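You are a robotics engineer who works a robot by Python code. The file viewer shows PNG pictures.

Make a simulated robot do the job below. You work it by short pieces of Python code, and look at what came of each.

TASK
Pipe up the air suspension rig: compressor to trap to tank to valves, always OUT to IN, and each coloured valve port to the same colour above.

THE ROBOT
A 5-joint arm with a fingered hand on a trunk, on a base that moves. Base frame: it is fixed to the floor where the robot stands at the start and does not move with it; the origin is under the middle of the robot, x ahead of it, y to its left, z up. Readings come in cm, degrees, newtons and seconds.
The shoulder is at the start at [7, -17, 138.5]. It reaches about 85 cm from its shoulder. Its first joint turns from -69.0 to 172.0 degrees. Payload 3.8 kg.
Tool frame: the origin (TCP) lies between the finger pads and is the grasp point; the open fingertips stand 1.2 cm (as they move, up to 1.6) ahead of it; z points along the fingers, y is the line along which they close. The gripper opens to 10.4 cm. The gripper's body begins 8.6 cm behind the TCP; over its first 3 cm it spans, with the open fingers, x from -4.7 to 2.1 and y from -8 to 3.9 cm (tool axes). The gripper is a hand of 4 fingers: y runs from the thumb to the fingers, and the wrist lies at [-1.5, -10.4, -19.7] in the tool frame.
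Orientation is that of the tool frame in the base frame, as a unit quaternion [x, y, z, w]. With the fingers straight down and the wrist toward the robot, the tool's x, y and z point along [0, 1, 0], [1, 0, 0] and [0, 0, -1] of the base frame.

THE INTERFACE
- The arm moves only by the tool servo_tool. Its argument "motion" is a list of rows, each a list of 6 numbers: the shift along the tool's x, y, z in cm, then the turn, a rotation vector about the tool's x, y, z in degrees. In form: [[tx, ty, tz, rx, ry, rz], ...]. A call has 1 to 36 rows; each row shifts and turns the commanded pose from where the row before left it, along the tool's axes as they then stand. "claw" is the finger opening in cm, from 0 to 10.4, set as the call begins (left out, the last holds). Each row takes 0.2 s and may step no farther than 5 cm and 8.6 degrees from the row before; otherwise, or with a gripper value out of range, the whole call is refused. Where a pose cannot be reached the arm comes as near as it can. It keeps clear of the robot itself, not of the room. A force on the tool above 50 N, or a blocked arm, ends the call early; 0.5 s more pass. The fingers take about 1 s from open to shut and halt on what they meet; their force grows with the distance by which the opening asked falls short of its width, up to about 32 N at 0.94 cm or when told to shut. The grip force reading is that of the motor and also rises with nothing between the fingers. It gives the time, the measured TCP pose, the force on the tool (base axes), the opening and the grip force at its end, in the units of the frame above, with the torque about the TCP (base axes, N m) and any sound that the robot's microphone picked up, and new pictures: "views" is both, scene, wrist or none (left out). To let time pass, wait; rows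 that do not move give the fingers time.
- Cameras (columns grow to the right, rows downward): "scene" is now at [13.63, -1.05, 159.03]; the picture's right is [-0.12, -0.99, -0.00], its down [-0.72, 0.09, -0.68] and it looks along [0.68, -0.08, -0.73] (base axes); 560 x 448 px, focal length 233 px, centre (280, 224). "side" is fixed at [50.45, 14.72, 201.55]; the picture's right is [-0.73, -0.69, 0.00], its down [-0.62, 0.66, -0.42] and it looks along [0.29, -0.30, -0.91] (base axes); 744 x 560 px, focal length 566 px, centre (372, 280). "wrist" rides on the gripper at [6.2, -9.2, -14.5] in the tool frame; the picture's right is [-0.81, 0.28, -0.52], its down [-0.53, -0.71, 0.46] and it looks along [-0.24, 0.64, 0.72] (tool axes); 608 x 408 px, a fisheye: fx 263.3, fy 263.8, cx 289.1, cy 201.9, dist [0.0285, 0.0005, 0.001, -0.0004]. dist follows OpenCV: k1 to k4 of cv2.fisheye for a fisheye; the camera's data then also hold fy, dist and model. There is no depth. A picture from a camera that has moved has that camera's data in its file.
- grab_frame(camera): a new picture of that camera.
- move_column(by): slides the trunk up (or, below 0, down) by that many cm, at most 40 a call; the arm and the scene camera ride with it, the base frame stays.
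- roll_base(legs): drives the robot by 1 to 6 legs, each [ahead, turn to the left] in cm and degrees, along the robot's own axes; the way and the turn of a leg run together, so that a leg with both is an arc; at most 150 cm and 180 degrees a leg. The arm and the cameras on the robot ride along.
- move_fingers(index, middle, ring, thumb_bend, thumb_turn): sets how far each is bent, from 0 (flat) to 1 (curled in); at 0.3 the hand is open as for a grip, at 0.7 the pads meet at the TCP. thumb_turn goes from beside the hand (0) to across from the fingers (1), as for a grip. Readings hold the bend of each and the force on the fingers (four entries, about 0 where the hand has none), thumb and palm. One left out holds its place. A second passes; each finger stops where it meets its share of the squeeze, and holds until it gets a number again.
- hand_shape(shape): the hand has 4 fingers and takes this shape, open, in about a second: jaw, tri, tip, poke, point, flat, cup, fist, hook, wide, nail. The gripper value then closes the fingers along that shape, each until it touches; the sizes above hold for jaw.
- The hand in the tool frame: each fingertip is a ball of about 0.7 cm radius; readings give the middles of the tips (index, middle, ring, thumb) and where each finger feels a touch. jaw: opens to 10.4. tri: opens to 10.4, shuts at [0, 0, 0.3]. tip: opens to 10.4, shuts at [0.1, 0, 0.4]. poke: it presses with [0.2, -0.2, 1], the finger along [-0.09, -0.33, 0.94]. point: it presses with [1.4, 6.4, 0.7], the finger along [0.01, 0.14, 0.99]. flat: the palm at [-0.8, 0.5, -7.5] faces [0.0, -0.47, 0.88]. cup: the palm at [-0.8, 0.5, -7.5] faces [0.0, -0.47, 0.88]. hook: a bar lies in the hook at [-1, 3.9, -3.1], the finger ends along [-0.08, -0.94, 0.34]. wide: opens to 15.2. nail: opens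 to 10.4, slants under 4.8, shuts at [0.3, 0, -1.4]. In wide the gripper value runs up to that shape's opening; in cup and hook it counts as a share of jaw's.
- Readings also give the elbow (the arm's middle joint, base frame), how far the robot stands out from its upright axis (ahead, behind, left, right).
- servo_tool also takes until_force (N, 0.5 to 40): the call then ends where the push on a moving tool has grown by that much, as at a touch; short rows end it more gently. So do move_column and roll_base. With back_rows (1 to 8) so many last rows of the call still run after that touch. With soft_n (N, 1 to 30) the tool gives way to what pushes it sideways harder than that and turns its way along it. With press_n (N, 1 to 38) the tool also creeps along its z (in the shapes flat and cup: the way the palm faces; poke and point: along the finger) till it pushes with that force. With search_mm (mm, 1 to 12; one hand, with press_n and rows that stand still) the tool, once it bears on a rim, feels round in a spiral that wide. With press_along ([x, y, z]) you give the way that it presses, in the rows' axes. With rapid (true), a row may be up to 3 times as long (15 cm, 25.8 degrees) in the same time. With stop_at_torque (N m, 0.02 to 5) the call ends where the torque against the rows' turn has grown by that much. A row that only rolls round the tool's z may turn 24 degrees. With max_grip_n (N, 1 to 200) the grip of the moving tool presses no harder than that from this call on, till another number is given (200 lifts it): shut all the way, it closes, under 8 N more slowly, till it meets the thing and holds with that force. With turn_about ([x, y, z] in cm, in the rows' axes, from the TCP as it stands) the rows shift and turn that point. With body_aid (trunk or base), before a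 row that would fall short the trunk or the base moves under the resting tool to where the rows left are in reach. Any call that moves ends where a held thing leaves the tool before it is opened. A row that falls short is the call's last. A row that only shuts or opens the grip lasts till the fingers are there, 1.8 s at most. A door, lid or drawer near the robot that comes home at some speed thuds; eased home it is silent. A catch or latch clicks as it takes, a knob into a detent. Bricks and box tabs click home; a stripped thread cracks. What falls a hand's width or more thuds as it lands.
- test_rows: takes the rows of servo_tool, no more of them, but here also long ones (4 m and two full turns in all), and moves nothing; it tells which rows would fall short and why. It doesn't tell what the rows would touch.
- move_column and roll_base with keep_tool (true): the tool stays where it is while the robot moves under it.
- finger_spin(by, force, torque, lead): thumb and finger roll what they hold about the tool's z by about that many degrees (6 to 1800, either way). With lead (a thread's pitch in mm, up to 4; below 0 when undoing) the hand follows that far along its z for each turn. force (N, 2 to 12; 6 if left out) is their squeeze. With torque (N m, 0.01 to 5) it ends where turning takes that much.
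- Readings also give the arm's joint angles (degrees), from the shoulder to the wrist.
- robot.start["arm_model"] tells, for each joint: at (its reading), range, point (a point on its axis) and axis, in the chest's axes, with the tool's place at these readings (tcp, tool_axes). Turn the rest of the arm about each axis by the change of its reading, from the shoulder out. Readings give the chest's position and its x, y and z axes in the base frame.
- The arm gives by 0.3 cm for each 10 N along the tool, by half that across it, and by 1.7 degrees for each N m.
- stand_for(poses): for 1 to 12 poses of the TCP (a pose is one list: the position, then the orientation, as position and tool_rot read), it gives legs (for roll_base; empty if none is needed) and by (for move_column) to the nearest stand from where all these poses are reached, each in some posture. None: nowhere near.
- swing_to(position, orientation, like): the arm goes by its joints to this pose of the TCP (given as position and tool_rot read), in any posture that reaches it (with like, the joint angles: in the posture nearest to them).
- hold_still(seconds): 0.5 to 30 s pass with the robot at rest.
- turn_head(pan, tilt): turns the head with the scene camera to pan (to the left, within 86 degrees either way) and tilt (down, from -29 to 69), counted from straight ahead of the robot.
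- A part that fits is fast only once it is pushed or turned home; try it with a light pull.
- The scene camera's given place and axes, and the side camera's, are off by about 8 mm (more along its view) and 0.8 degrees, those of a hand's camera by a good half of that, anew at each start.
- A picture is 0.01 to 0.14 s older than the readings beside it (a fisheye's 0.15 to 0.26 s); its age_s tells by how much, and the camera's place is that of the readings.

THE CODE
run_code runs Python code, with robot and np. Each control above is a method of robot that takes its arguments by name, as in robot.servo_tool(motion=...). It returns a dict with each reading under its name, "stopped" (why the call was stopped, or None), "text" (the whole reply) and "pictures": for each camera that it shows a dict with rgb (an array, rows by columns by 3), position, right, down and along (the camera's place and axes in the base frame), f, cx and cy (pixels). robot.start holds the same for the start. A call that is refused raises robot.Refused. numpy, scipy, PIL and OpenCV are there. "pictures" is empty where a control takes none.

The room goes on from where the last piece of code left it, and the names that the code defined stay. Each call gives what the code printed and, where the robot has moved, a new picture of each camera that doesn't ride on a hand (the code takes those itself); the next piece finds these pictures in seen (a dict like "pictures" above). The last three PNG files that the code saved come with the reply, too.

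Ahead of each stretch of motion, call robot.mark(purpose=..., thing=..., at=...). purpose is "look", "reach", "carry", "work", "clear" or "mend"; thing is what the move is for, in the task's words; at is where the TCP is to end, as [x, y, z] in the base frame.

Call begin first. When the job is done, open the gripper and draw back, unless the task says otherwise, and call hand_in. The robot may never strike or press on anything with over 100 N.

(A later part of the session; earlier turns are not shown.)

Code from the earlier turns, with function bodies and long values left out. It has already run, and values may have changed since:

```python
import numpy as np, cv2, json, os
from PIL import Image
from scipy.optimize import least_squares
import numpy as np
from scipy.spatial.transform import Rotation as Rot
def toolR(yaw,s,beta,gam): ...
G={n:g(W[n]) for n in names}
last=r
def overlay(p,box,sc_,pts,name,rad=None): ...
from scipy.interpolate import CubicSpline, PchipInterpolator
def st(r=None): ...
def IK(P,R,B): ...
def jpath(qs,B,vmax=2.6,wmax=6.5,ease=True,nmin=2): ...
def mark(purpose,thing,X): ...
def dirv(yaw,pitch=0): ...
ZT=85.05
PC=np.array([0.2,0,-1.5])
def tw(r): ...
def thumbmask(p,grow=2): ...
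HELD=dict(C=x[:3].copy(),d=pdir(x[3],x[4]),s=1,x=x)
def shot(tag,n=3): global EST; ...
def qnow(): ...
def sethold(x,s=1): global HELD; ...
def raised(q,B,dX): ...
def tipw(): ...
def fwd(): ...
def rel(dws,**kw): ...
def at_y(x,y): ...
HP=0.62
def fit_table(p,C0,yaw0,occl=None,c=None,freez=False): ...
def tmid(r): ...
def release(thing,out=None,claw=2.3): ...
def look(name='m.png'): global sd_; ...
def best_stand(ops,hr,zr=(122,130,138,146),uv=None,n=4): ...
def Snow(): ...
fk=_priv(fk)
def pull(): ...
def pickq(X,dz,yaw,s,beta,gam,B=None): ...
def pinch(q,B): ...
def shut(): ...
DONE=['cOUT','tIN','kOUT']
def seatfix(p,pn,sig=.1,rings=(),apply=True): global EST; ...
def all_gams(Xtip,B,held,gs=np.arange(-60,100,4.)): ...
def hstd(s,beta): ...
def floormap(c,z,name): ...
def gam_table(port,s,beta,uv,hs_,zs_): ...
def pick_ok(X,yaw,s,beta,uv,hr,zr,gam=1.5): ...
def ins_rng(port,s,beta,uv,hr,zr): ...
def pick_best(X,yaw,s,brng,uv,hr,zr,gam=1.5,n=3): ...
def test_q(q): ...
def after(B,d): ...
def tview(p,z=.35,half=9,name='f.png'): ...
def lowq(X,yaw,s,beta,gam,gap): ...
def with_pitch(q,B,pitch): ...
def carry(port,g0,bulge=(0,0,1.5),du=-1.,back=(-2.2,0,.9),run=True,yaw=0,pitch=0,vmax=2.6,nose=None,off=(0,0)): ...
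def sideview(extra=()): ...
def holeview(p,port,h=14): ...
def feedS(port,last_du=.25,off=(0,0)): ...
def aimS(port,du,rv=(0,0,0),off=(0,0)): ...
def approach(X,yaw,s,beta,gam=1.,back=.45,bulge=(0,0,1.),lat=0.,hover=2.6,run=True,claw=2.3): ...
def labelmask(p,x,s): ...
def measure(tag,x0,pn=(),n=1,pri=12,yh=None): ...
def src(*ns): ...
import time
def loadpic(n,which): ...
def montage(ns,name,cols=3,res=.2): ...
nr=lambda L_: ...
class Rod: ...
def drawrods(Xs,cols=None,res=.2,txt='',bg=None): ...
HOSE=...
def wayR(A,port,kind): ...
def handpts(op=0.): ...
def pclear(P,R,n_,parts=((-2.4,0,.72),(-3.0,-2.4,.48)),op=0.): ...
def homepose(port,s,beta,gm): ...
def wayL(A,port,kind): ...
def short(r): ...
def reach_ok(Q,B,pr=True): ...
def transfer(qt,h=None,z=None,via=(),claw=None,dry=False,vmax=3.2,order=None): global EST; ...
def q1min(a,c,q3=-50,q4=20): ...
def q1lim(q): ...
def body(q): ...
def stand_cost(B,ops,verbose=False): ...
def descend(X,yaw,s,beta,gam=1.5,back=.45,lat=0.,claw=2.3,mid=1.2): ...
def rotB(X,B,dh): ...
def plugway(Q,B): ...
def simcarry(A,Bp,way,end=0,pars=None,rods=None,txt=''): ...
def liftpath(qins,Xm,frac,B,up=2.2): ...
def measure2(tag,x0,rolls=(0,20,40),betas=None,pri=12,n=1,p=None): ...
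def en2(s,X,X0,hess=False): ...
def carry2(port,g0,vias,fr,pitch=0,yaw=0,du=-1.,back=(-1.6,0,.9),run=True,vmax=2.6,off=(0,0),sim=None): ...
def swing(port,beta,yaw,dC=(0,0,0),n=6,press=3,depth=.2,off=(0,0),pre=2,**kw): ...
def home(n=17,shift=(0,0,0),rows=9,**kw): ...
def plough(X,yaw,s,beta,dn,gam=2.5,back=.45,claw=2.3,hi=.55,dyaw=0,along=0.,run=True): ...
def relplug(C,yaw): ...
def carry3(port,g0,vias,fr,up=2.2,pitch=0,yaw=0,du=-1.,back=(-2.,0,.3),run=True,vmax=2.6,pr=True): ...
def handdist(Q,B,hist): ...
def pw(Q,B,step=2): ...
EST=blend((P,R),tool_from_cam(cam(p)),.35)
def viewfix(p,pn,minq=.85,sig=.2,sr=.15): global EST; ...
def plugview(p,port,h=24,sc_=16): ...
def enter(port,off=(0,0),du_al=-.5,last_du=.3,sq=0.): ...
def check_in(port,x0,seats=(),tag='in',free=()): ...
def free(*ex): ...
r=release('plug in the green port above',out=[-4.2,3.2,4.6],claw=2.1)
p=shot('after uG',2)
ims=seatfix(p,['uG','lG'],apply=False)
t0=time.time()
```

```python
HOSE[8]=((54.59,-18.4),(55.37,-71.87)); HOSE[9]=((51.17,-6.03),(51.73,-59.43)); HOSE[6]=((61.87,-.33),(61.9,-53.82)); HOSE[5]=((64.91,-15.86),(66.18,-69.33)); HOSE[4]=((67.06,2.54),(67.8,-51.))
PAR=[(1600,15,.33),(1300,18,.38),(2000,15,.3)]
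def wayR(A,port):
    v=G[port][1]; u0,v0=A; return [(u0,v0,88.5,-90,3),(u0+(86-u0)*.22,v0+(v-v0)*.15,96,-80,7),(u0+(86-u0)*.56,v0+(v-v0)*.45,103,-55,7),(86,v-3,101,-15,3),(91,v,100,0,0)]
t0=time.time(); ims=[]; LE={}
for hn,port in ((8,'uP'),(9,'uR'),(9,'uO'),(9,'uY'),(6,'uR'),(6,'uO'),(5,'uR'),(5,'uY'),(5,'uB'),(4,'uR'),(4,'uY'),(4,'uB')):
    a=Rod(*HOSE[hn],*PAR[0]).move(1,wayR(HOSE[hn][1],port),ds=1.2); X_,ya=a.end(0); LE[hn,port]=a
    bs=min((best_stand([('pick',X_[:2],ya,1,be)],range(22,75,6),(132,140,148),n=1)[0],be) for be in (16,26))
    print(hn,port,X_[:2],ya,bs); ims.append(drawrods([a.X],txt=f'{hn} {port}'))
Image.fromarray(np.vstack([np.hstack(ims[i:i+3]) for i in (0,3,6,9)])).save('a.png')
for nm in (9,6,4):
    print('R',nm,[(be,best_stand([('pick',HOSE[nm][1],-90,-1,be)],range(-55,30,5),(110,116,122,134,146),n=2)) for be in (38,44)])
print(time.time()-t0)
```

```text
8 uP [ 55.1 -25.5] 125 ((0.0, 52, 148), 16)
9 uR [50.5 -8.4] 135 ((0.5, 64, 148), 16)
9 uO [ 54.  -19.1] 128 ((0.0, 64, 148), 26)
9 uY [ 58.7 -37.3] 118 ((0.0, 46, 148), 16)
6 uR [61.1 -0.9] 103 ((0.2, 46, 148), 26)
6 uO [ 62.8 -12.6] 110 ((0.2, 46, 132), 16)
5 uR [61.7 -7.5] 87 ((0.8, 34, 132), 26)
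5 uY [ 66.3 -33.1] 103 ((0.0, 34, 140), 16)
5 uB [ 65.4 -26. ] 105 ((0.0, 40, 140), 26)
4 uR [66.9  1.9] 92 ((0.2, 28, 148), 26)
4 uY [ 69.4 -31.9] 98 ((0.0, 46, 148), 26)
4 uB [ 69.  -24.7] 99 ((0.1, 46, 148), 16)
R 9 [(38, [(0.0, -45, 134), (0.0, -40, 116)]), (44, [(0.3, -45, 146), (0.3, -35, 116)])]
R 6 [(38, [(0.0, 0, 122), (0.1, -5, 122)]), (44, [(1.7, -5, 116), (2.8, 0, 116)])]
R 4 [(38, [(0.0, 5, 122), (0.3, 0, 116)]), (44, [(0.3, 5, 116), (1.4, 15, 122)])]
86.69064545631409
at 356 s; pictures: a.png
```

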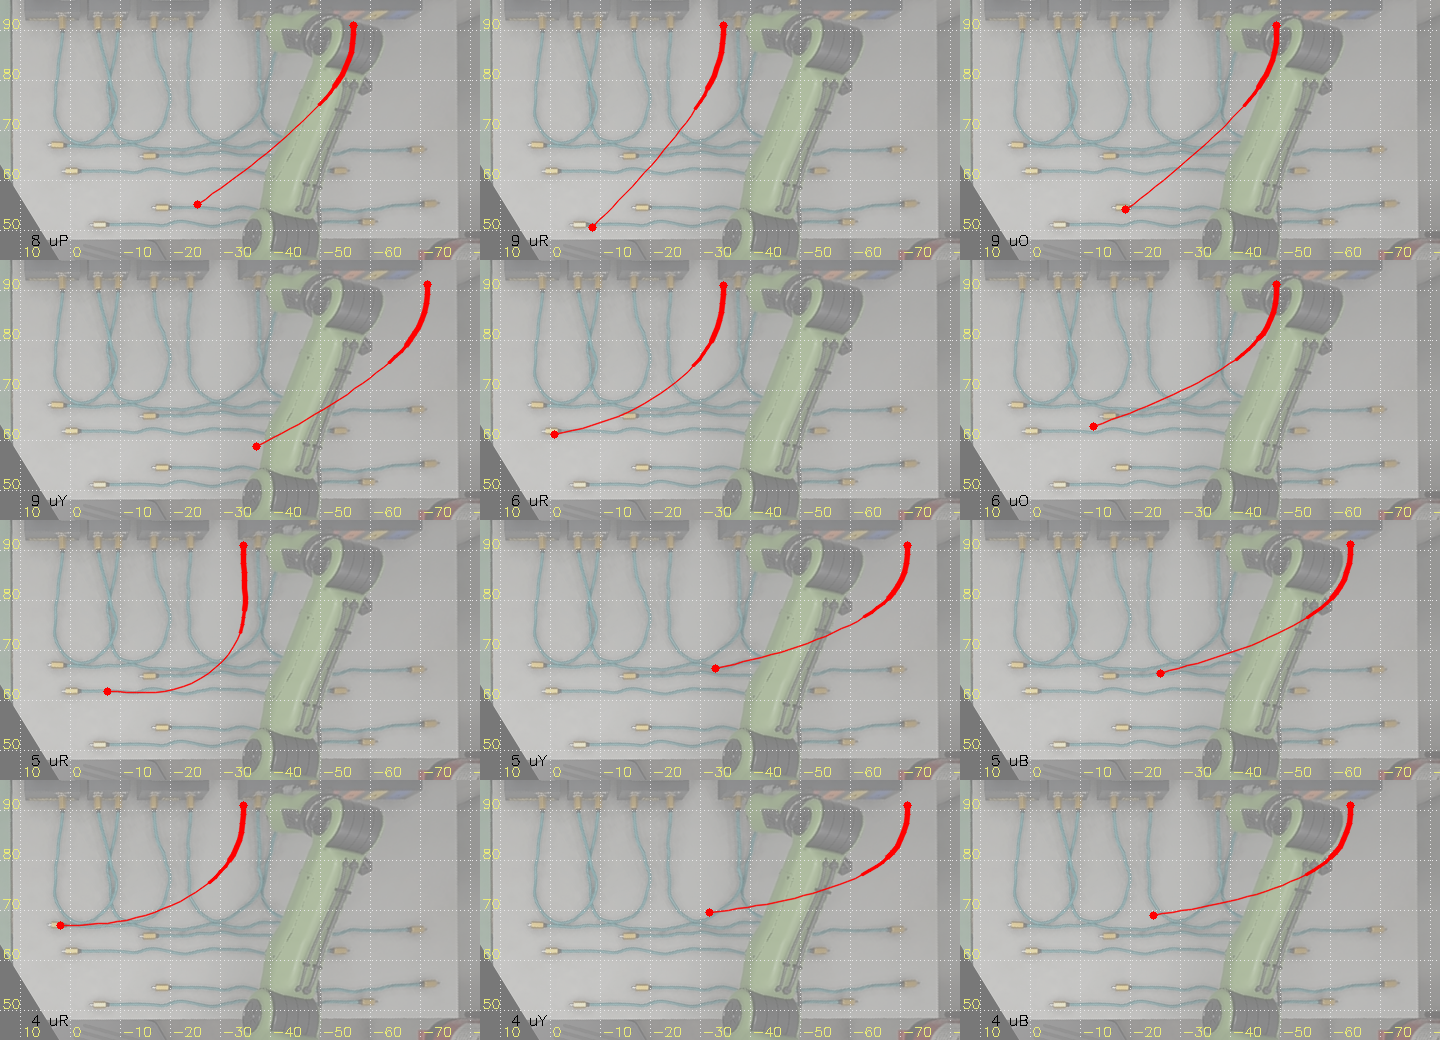

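```python
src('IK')
def keep_pose(X,h1,h2,z,Rref,n=7,w=.02):
    """hand pose with its pinch at X that the arm can hold while the base turns from h1 to h2"""
    Bs=[np.array([*st()[3][:2],h,z]) for h in np.linspace(h1,h2,n)]; X=np.array(X,float)
    def mk(x): R=Rot.from_rotvec(np.radians(x)).as_matrix()@Rref; return X-R@PC,R
    so=least_squares(lambda x:np.r_[[IK(*mk(x),B_)[1] for B_ in Bs],x*w],np.zeros(3)); P,R=mk(so.x); v=[IK(P,R,B_) for B_ in Bs]
    return dict(P=P,R=R,x=so.x,res=np.array([a[1] for a in v]),q=np.array([a[0] for a in v]),ok=all(a[2] for a in v),body=min(body(a[0]) for a in v))
sethold([.55,-.1,-.9,14,2,5],1)
for X_ in ((58,-20,96),(64,-22,100),(70,-26,104),(76,-34,106)):
    for ya in (70,40):
        k=keep_pose(X_,28,-15,140,toolR(ya,1,22,10)); d=k['R']@HELD['d']
        print(X_,ya,k['ok'],'res',k['res'].round(1),'yaw',round(np.degrees(np.arctan2(d[1],d[0]))),'pitch',round(np.degrees(np.arcsin(d[2]))),'gam',round(np.degrees(np.arcsin(-k['R'][2,1]))),k['q'][0].round(0),k['q'][-1].round(0),round(k['body'],1))
```

```text
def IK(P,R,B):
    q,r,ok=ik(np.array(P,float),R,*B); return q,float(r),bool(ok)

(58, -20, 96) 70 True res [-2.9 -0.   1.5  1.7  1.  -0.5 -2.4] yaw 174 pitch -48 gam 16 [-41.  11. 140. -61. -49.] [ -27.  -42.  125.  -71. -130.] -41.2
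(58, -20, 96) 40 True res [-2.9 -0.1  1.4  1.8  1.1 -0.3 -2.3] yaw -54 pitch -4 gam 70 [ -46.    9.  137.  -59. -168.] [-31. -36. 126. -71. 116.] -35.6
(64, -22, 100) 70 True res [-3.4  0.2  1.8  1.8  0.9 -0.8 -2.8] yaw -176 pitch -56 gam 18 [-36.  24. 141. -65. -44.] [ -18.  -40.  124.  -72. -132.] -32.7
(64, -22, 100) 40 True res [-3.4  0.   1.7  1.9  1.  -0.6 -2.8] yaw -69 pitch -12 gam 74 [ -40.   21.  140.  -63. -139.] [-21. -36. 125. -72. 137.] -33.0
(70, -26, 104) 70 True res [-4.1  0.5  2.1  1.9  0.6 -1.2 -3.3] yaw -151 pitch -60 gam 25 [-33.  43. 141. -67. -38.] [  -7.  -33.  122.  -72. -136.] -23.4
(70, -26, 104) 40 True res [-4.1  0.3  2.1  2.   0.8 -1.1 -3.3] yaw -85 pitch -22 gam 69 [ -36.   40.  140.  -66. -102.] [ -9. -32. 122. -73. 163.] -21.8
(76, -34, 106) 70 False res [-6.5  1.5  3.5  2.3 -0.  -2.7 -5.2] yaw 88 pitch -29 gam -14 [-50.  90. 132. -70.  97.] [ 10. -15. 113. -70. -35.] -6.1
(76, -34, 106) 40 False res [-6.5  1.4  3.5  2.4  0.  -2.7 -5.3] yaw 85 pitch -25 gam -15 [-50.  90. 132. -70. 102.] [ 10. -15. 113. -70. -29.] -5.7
at 356 s; pictures: none, as the robot has not moved
```

```python
R8=np.array([55.37,-71.87]); HELD['s']=-1
ops=[('pick',R8,-86,-1,44),('ins','uP',-1,38,35,66)]
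for h_ in (-15.6,-20,-24): print(h_,stand_cost((24,-12,h_,140),ops,True))
def trace(c,pts,name='t.png',box=None,sc_=4): overlay(c,box,sc_,pts,name)
Image.fromarray(np.clip(p['rgb']*1.3,0,255).astype(np.uint8)).resize((1216,816),Image.LANCZOS).save('w.png')
```

```text
pick [ 55.4 -71.9] True [-0.8 -0.   0.5] [ -5.  33.  74. -22. -17.] 15.4 body 43.4
  ins uP 57.0 [  53.    4.   33.  -54. -137.] [(4, 11, 1.49), (7, 11, 0.22), (8, 11, 0.74)] 16.3 body 21.3
-15.6 0.23905144426184505
  pick [ 55.4 -71.9] True [-2.3 -0.   1.3] [  0.  28.  73. -24. -25.] 14.8 body 38.2
-20 101.0010293011817
  pick [ 55.4 -71.9] True [-3.4 -0.   1.6] [  4.  24.  71. -24. -32.] 14.4 body 33.5
-24 101.96470784736822
at 356 s; pictures: w.png
```

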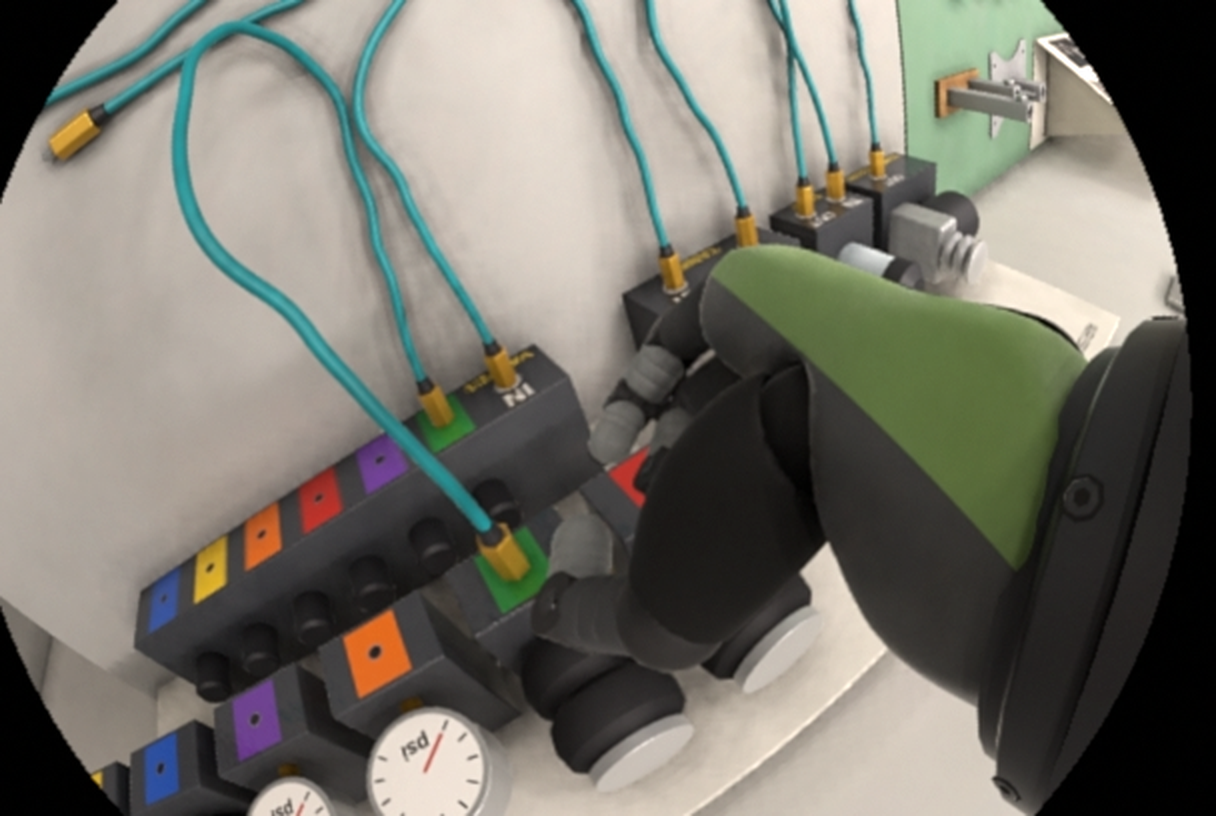

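```python
def poly(pts,n=40):
    pts=np.array(pts,float); t=np.r_[0,np.cumsum(np.linalg.norm(np.diff(pts,axis=0),axis=1))]; return CubicSpline(t,pts)(np.linspace(0,t[-1],n))
LOOPS={'G':poly([[89.3,-42,100],[83,-43,99.5],[77,-45,97.5],[72,-46.3,94],[68.3,-44.5,89],[70,-40,85.8],[74,-38.3,85.5],[80,-39.5,86.2],[89.3,-41.4,87.6]])}
def loopclear(q,B,skip=()):
    P,R,E,Wp,S=fk(q,B); Sx=handpts(.45); X=np.vstack([P+Sx[:,:3]@R.T,[E+(Wp-E)*t for t in (.25,.5,.75)]]); rr=np.r_[Sx[:,3],5.5,5,4.5]; best=(99,None)
    for k,Y in LOOPS.items():
        if k in skip: continue
        D=np.linalg.norm(X[:,None]-Y[None],axis=-1)-rr[:,None]-.3; i,j=np.unravel_index(D.argmin(),D.shape)
        if D[i,j]<best[0]: best=(round(float(D[i,j]),1),k,int(i),Y[j].round(0).tolist())
    return best
for z_ in (136,133,130): print(z_,stand_cost((24,-12,-15.6,z_),ops,True))
B=st()[3]; Bt=B.copy(); Bt[3]=134; q0=qnow()
qh=pickq(R8-dirv(-86)[:2]*.45,3.5,-86,-1,44,1.5,Bt)
via=[]
for X_,f in (((80,-47,107),.22),((69,-60,103),.58)):
    q=q0+(qh-q0)*f
    for k in range(2): q=raised(q,B,np.array(X_)-pinch(q,B))
    via.append(q)
transfer(qh,None,134,via=via,dry=True); Q=jpath([q0]+via+[qh],B,vmax=3.2,wmax=7); print([loopclear(q,B)[0] for q in Q])
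```

```text
pick [ 55.4 -71.9] True [-1.6 -0.1  1.2] [ -8.  37.  84. -30. -13.] 14.9 body 47.3
  ins uP 57.2 [  52.    4.   44.  -64. -137.] [(4, 11, 1.49), (7, 11, 0.22), (8, 11, 0.74)] 15.9 body 21.2
136 0.6556716161289184
  pick [ 55.4 -71.9] True [-2.3 -0.1  1.9] [-10.  40.  90. -35. -10.] 14.4 body 50.4
  ins uP 57.3 [  52.    4.   49.  -69. -137.] [(4, 11, 1.49), (7, 11, 0.22), (8, 11, 0.74)] 15.6 body 21.3
133 1.532610597219757
  pick [ 55.4 -71.9] True [-3.1 -0.2  2.8] [-11.  44.  96. -40.  -7.] 14.0 body 53.7
  ins uP 57.3 [  53.    4.   53.  -74. -137.] [(4, 11, 1.49), (7, 11, 0.22), (8, 11, 0.74)] 15.3 body 21.6
130 3.1538237398315143
   pickq [ 55.3 -71.4] 3.5 True [-2.7 -0.1  2.4] [-12.  43.  96. -40.  -7.]
arm: rows 19 minclear (5.89, 7, 11) at 0 margin 13.5
 tcp [[86.3, -39.8, 104.0], [84.0, -43.7, 105.4], [80.9, -47.8, 106.2], [77.4, -52.2, 105.8], [73.4, -56.7, 104.4], [69.4, -61.0, 102.4], [65.3, -65.0, 99.9], [61.1, -68.8, 97.3], [57.1, -71.7, 95.2], [55.3, -72.6, 94.4]] [ 55.35 -72.65  94.41]
col -5.9 (3.65, 2, 0)
[4.8, 4.4, 4.2, 4.4, 4.9, 5.2, 5.7, 6.6, 7.8, 9.3, 10.9, 12.4, 14.0, 15.8, 17.8, 19.9, 21.7, 22.9, 23.5]
at 356 s; pictures: scene, side
```

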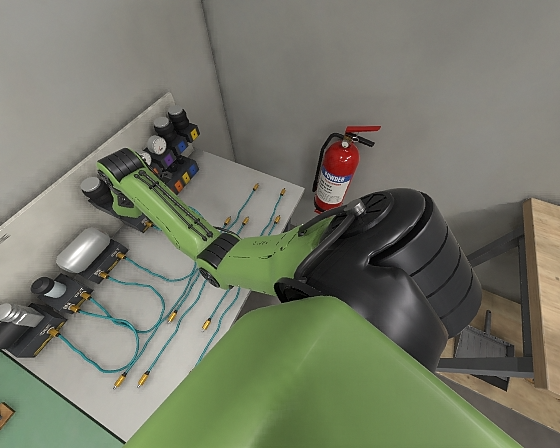

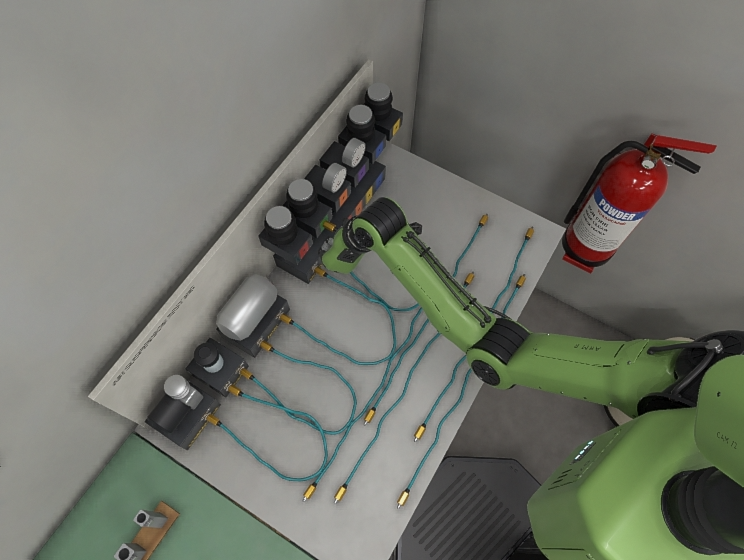

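```python
Bt[3]=136; qh=pickq(R8-dirv(-86)[:2]*.45,3.5,-86,-1,43,1.5,Bt); via=[]
for X_,f in (((80,-47,106),.22),((69,-60,101.5),.58)):
    q=q0+(qh-q0)*f
    for k in range(2): q=raised(q,B,np.array(X_)-pinch(q,B))
    via.append(q)
mark('reach','hose plug for the purple port above',np.r_[R8,ZT])
r=transfer(qh,None,136,via=via,claw=2.3)
p=shot('preR8',2); Ct,yt,img=fit_table(p,np.r_[R8,ZT+HP],-86,occl=thumbmask(p)); Image.fromarray(img).save('h.png'); look()
```

```text
pickq [ 55.3 -71.4] 3.5 True [-2.8 -0.1  2.4] [-10.  41.  92. -37.  -9.]
arm: rows 19 minclear (5.84, 7, 11) at 0 margin 13.5
 tcp [[86.3, -39.8, 103.9], [84.0, -43.6, 104.8], [80.9, -47.8, 105.2], [77.4, -52.1, 104.5], [73.5, -56.6, 103.0], [69.5, -60.9, 101.0], [65.5, -64.8, 98.4], [61.4, -68.5, 95.6], [57.2, -71.5, 93.3], [55.3, -72.6, 92.4]] [ 55.34 -72.63  92.39]
col -3.9 (3.65, 2, 0)
t=360.6 stop=None P=[ 55.03 -72.71  92.51] q=[-10.7  41.2  92.3 -37.2  -7.8] B=[ 24.08 -12.12 -15.61 139.9 ] F=[ 0.2 -0.6  0.3] w=2.35 gf=0.1 {"joints allow a turn about the tool's z of": [0.0, 0.0]}
   err [-0.31 -0.09  0.12] [ 0.14 -0.16 -0.35]
t=361.6 stop=None P=[ 55.08 -72.61  88.57] q=[-10.6  41.   92.  -37.1  -8.1] B=[ 23.98 -12.   -15.61 136.25] F=[-0.1 -0.6  0.6] w=2.35 gf=0.0 
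table plug [ 55.21 -71.73  85.67] yaw -86.0  cost/n 0.18
[([91.49, 1.6], 1.0, 88), ([91.46, -5.51], 1.0, 89), ([67.83, -50.97], 89.0, 59), ([67.06, 2.55], 87.0, 97), ([66.15, -69.31], 92.0, 51), ([64.91, -15.84], 90.0, 87), ([61.91, -53.83], 91.0, 62), ([61.87, -0.34], 89.0, 94), ([54.59, -18.38], 92.0, 87), ([51.72, -59.41], 91.0, 58), ([51.17, -6.03], 99.0, 44)]
at 362 s; pictures: scene, side, h.png, m.png
```

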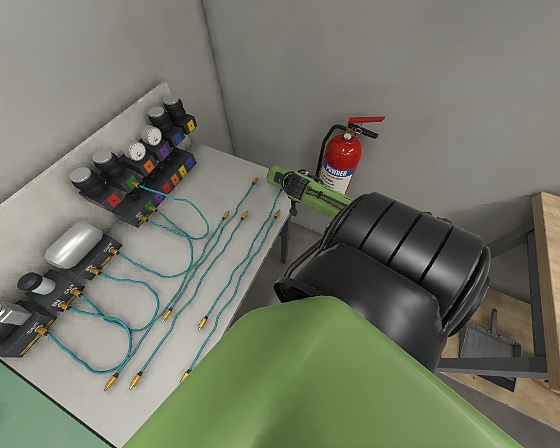

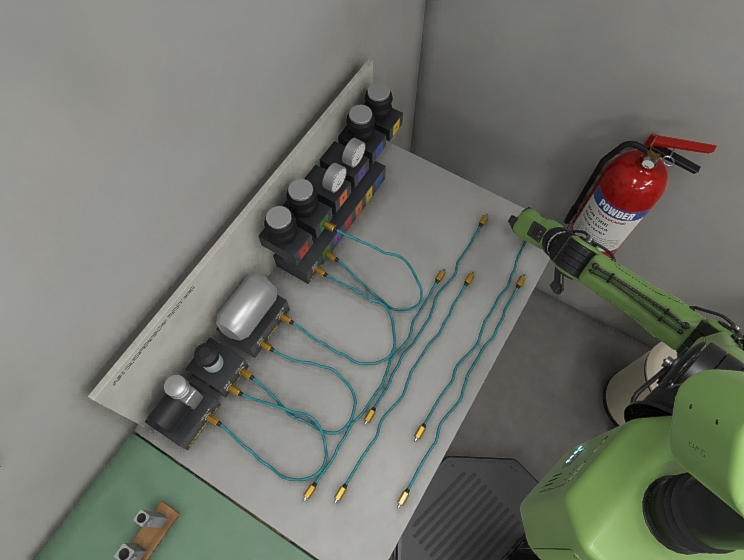

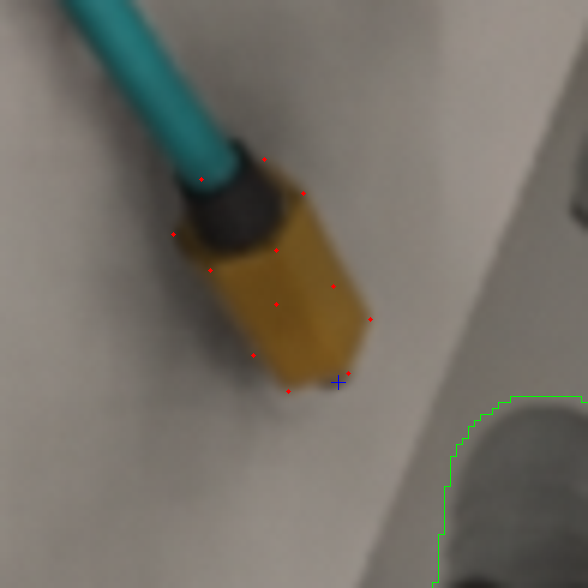

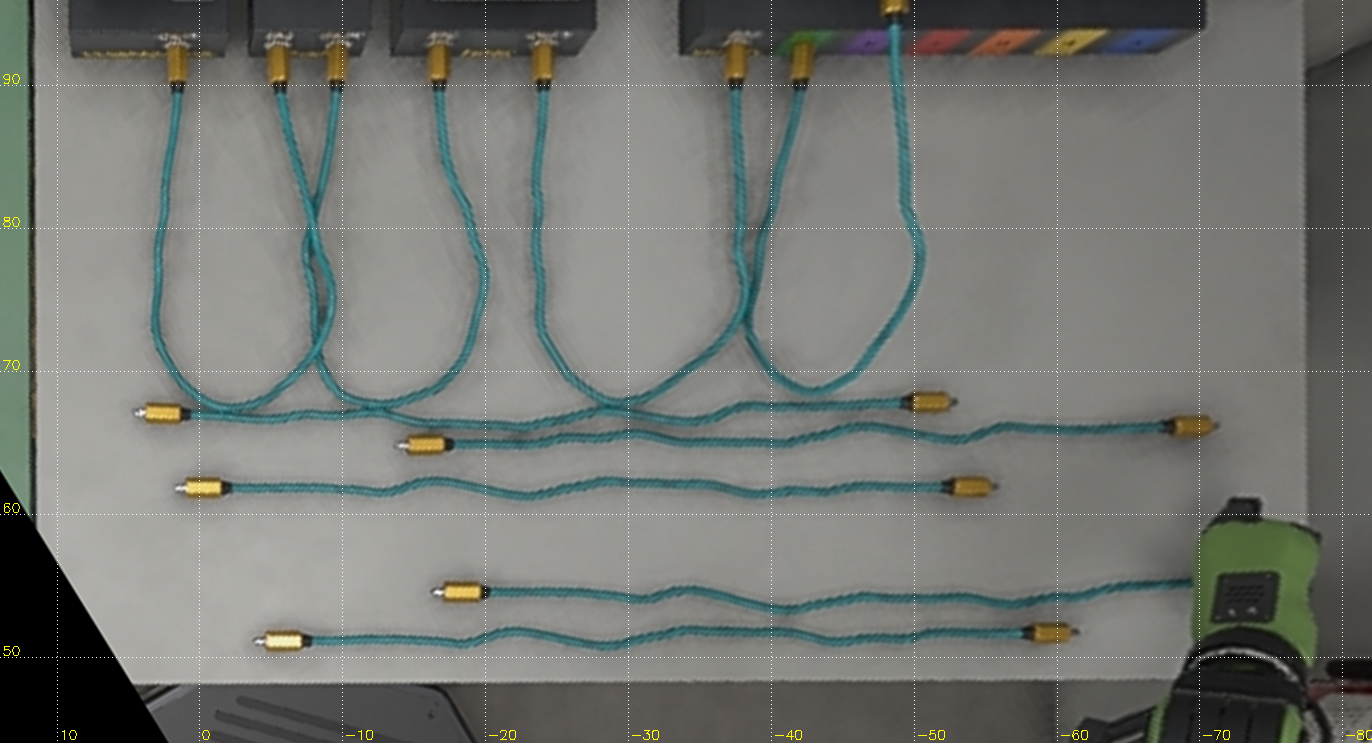

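```python
R8=np.array([55.25,-71.76]); r=descend(R8,-86,-1,43,gam=2.)
p=shot('R8down',1); C2,y2,img=fit_table(p,np.r_[R8,ZT+HP],-86,occl=thumbmask(p)); Image.fromarray(img).save('h.png'); relplug(C2,y2)
```

```text
pickq [ 55.2 -71.3] 1.2 True [-2.4 -0.1  1.8] [ -9.  38.  87. -33. -12.]
   pickq [ 55.2 -71.3] 0.15 True [-2.1 -0.1  1.6] [ -8.  37.  85. -32. -13.]
rows 5 minclear (0.28, 2, 0) at 4 margin 53.9
 tcp [[55.1, -72.6, 87.6], [55.2, -72.5, 86.8], [55.2, -72.5, 86.0], [55.2, -72.5, 85.5], [55.2, -72.5, 85.1]] [ 55.23 -72.51  85.12]
t=362.9 stop=None P=[ 55.28 -72.47  85.09] q=[ -8.4  37.   84.9 -31.6 -13. ] B=[ 23.99 -12.04 -15.61 136.25] F=[ 0.3 -0.3 -0.9] w=2.35 gf=0.0 {"joints allow a turn about the tool's z of": [0.0, 0.0]}
   err [ 0.06  0.03 -0.03] [-0.1   0.22  0.11]
t=363.7 stop=None P=[ 55.24 -72.6   84.96] q=[ -8.2  36.8  84.5 -31.2 -13.1] B=[ 23.96 -12.01 -15.61 136.26] F=[-0.3 -1.2  4.5] w=2.34 gf=0.1 {'mean force': [0.09, -0.09, 1.64], 'touch': [[0.57, 1.48, -0.66], None, None, None], "joints allow a turn about the tool's z of": [0.0, 0.0]}
   touch w [array([ 56.69, -71.68,  84.98]), None, None, None] balls [array([ 57.1 , -71.35,  85.66]), array([ 53.26, -71.47,  85.99])] ff [4.0, 0.0, 0.0, 0.0, 0.1, 0.0]
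   torque [ 0.07 -0.07 -0.02]
table plug [ 55.3  -71.82  85.67] yaw -86.5  cost/n 0.28
   pinch behind centre 0.43 lat -0.12 hand yaw 92.0 ball z [np.float64(85.7), np.float64(86.03)]
at 364 s; pictures: scene, side, h.png
```

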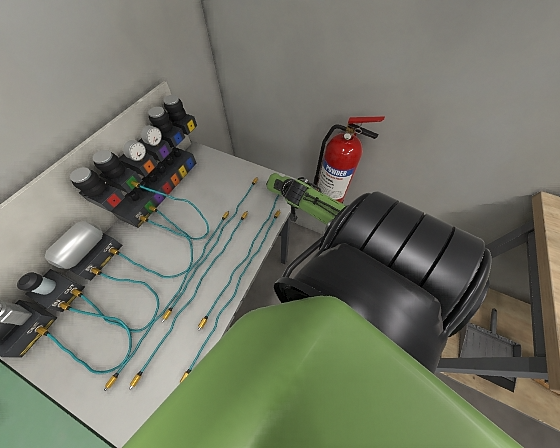

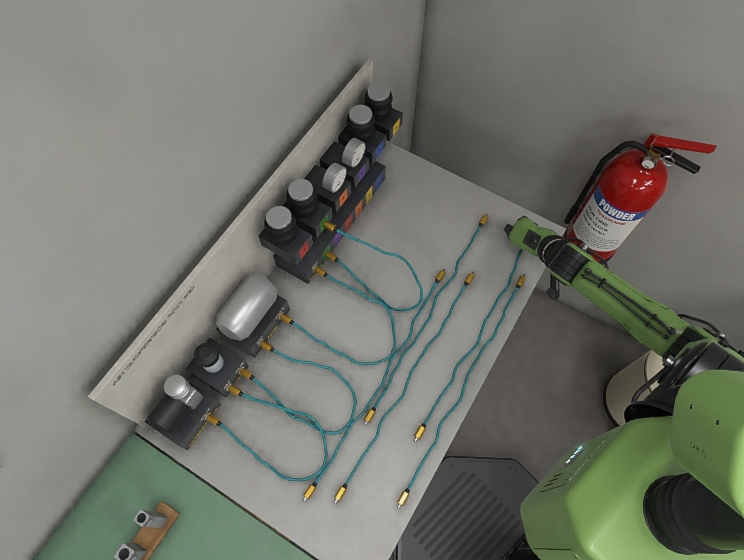

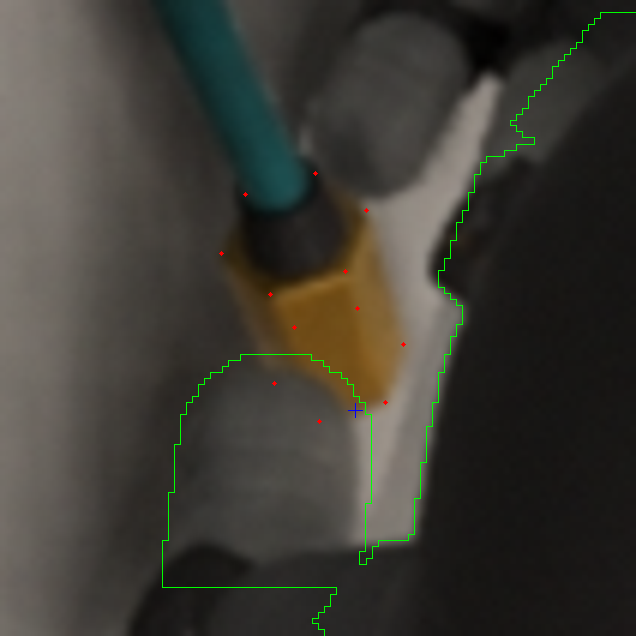

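```python
mark('carry','hose plug to the purple port above',G['uP']-[1,0,0])
r=shut(); sethold([-.25,-.12,-.75,37,-2,12],-1); B=st()[3]
ims=[]
for vias,fr in (([(61,-69,96),(72,-64,103),(83,-60,102)],[.15,.42,.72]),([(60,-66,100),(69,-61,111),(82,-58,107)],[.15,.42,.72])):
    Q=carry3('uP',57,vias,fr,run=False,pr=False,du=-1.2); print(min(loopclear(q,B) for q in Q))
    rs,im=simcarry(*HOSE[8],pw(Q,B)+[np.r_[G['uP']-[1.2,0,0],0,0]],end=1,pars=PAR[:1])
    hs_=rs[0].hist; ims.append(drawrods(hs_[::7]+[rs[0].X],[(0,0,255)]*len(hs_[::7])+[(255,0,0)]))
    print([h_[(h_[:,2]<86.2)][-1][:2].round(0).tolist() for h_ in hs_[4::5]])
Image.fromarray(cv2.resize(np.hstack(ims),None,fx=1.5,fy=1.5)).save('a.png')
```

```text
t=366.4 stop=None P=[ 55.21 -72.52  85.14] q=[ -8.3  36.9  84.8 -31.5 -13.1] B=[ 23.96 -11.98 -15.61 136.26] F=[-0.4 -0.6  3.9] w=0.66 gf=31.8 {'mean force': [0.08, 0.0, 3.28], 'touch': [[0.21, 0.59, -1.01], None, None, [0.18, -0.74, -1.06]], "joints allow a turn about the tool's z of": [0.0, 0.0]}
   touch w [array([ 55.79, -71.64,  85.69]), None, None, array([ 54.47, -71.67,  85.79])] balls [array([ 56.23, -71.27,  85.73]), array([ 54.  , -71.29,  86.09])] ff [25.4, 0.0, 0.0, 0.1, 21.8, 0.1]
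   gam 57.2 lean 37.0 [  49.    4.   49.  -69. -137.] [] (6.6, 'uG', [-2.9, 2.3, -7.2])
   rows 27 (1.7, 2, 0) (6.55, 'uG', [-2.9, 2.3, -7.2]) margin 27.3 True
(6.2, 'G', 13, [82.0, -43.0, 99.0])
    [([55.2, -25.5, 85.4], 126)]
[[55.0, -59.0], [56.0, -51.0], [57.0, -46.0], [58.0, -44.0], [59.0, -42.0], [61.0, -39.0], [63.0, -39.0], [64.0, -41.0], [66.0, -43.0], [66.0, -41.0]]
   gam 57.2 lean 37.0 [  49.    4.   49.  -69. -137.] [] (6.6, 'uG', [-2.9, 2.3, -7.2])
   rows 31 (1.72, 2, 0) (6.54, 'uG', [-2.9, 2.3, -7.2]) margin 18.8 True
(6.1, 'G', 13, [82.0, -43.0, 99.0])
    [([55.6, -25.2, 85.4], 125)]
[[55.0, -59.0], [56.0, -52.0], [56.0, -44.0], [56.0, -39.0], [57.0, -36.0], [58.0, -35.0], [58.0, -32.0], [60.0, -34.0], [61.0, -35.0], [64.0, -39.0], [65.0, -42.0], [67.0, -45.0]]
at 366 s; pictures: scene, side, a.png
```

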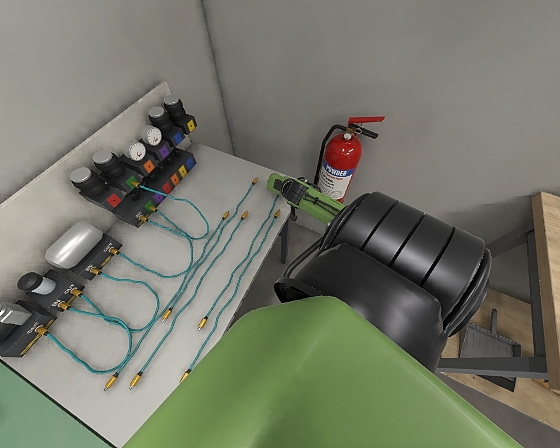

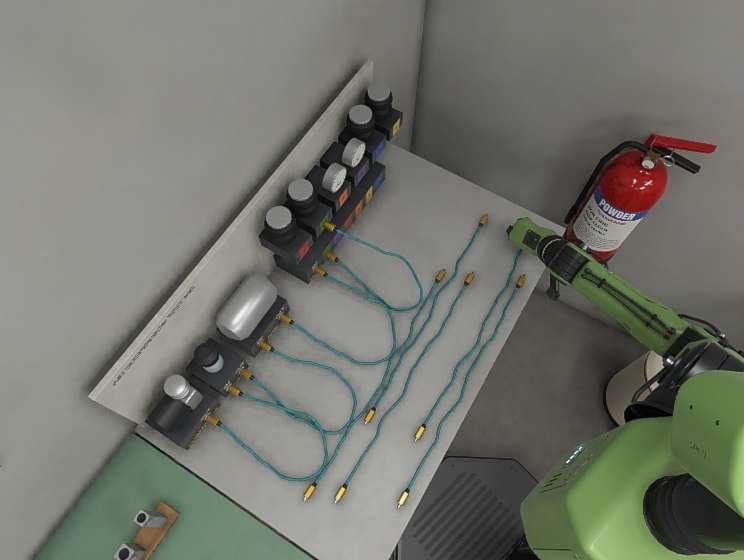

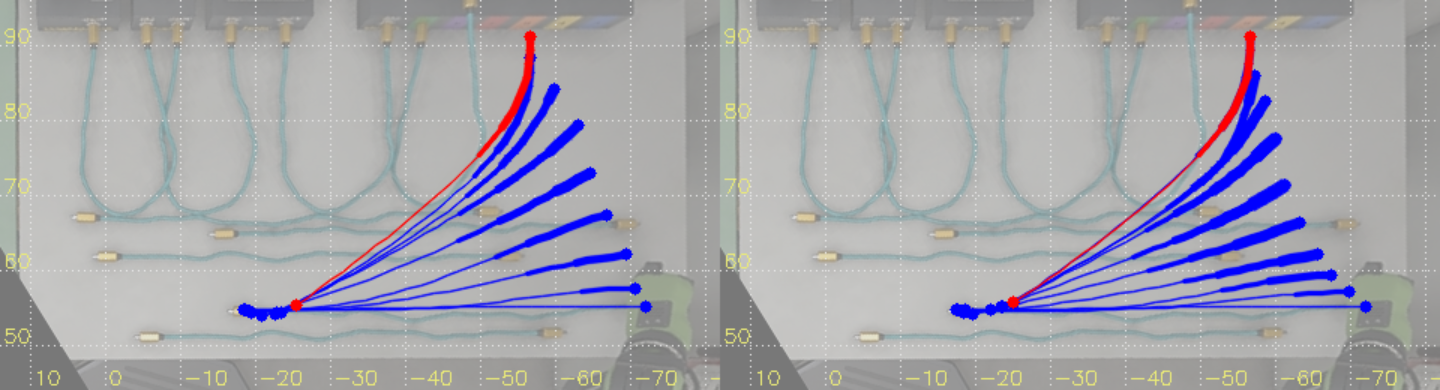

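```python
def pre_look(port,x0,betas,seats=()):
    p=shot(port+' pre',1); fr_=free(port)
    if len(fr_)>=2: viewfix(p,fr_)
    x,img,p=measure2(port+' pre',x0,rolls=(0,20,40),betas=betas,p=p); t=tmid(last)
    ims=seatfix(p,seats) if seats else []
    if t is not None: x=at_y(x,.5*(t[1]-.01)+.5*min(x[1],t[1]+.05)); sethold(x,HELD['s'])
    print('   hold',x,'tip-port',tipw()-G[port],'S',Snow()-G[port],'dir',EST[1]@HELD['d'])
    Image.fromarray(np.hstack([plugview(p,port),cv2.resize(img,(768,768))])).save('h.png'); Image.fromarray(np.clip(p['rgb']*1.3,0,255).astype(np.uint8)).resize((1216,816),Image.LANCZOS).save('w.png'); return x,p
r=carry3('uP',57,[(61,-68.5,97),(71.5,-63.5,105),(83,-59.5,103)],[.15,.42,.72],du=-1.2,pr=False)
x,p=pre_look('uP',HELD['x'],(28,40)); look()
```

```text
gam 57.2 lean 37.0 [  49.    4.   49.  -69. -137.] [] (6.6, 'uG', [-2.9, 2.3, -7.2])
   rows 28 (1.69, 2, 0) (6.54, 'uG', [-2.9, 2.3, -7.2]) margin 27.3 True
t=372.6 stop=None P=[ 89.1  -57.23  99.29] q=[  48.6    4.3   50.1  -68.9 -137. ] B=[ 24.   -12.02 -15.61 136.25] F=[-0.6  0.1  0.5] w=0.72 gf=14.2 {'touch': [[0.08, 0.56, -1.07], None, None, [0.09, -0.68, -1.07]], "joints allow a turn about the tool's z of": [0.0, 0.0]}
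   err [-0.14  0.08 -0.19] [ 0.18  0.   -0.16]
   touch w [array([ 88.37, -56.26,  99.28]), None, None, array([ 88.41, -56.94, 100.32])] balls [array([ 88.07, -55.97,  98.87]), array([ 88.05, -57.06, 101.03])] ff [13.1, 0.0, 0.0, 0.0, 13.0, 0.0]
   viewfix ['lO', 'lY', 'lB', 'uB', 'uY'] [ 0.11  0.07  0.01 -0.15  0.   -0.1 ] sd [0.04 0.03 0.03] rms px 0.26
    uP pre 0.63 [-0.07 -0.07 -0.96 42.66  1.21 76.68] tip [-1.68 -0.02  0.52]
    uP pre 0.64 [-0.05 -0.09 -1.01 42.78  1.39 18.05] tip [-1.66 -0.04  0.48]
    uP pre 0.64 [-0.06 -0.09 -0.99 42.72  1.25 17.87] tip [-1.67 -0.04  0.49]
    uP pre 0.65 [-0.07 -0.07 -0.97 42.68  1.56 16.78] tip [-1.68 -0.01  0.52]
   tip [ 90.89 -56.67  99.62] S [ 90.64 -56.65  99.65] dir [ 0.99 -0.06 -0.1 ] tmid [ 0.08 -0.06 -1.07]
   hold [-0.07 -0.07 -0.96 42.66  1.21 76.68] tip-port [-1.5   0.08 -0.38] S [-1.74  0.1  -0.35] dir [ 0.99 -0.06 -0.1 ]
[([91.49, 1.6], 180.0, 90), ([91.47, -5.51], 3.0, 86), ([67.84, -50.95], 90.0, 58), ([67.06, 2.55], 87.0, 97), ([66.16, -69.34], 92.0, 53), ([64.91, -15.84], 90.0, 87), ([61.87, -0.32], 90.0, 93), ([55.91, -22.09], 119.0, 87), ([51.17, -6.03], 99.0, 44)]
at 373 s; pictures: scene, side, h.png, w.png, m.png
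```

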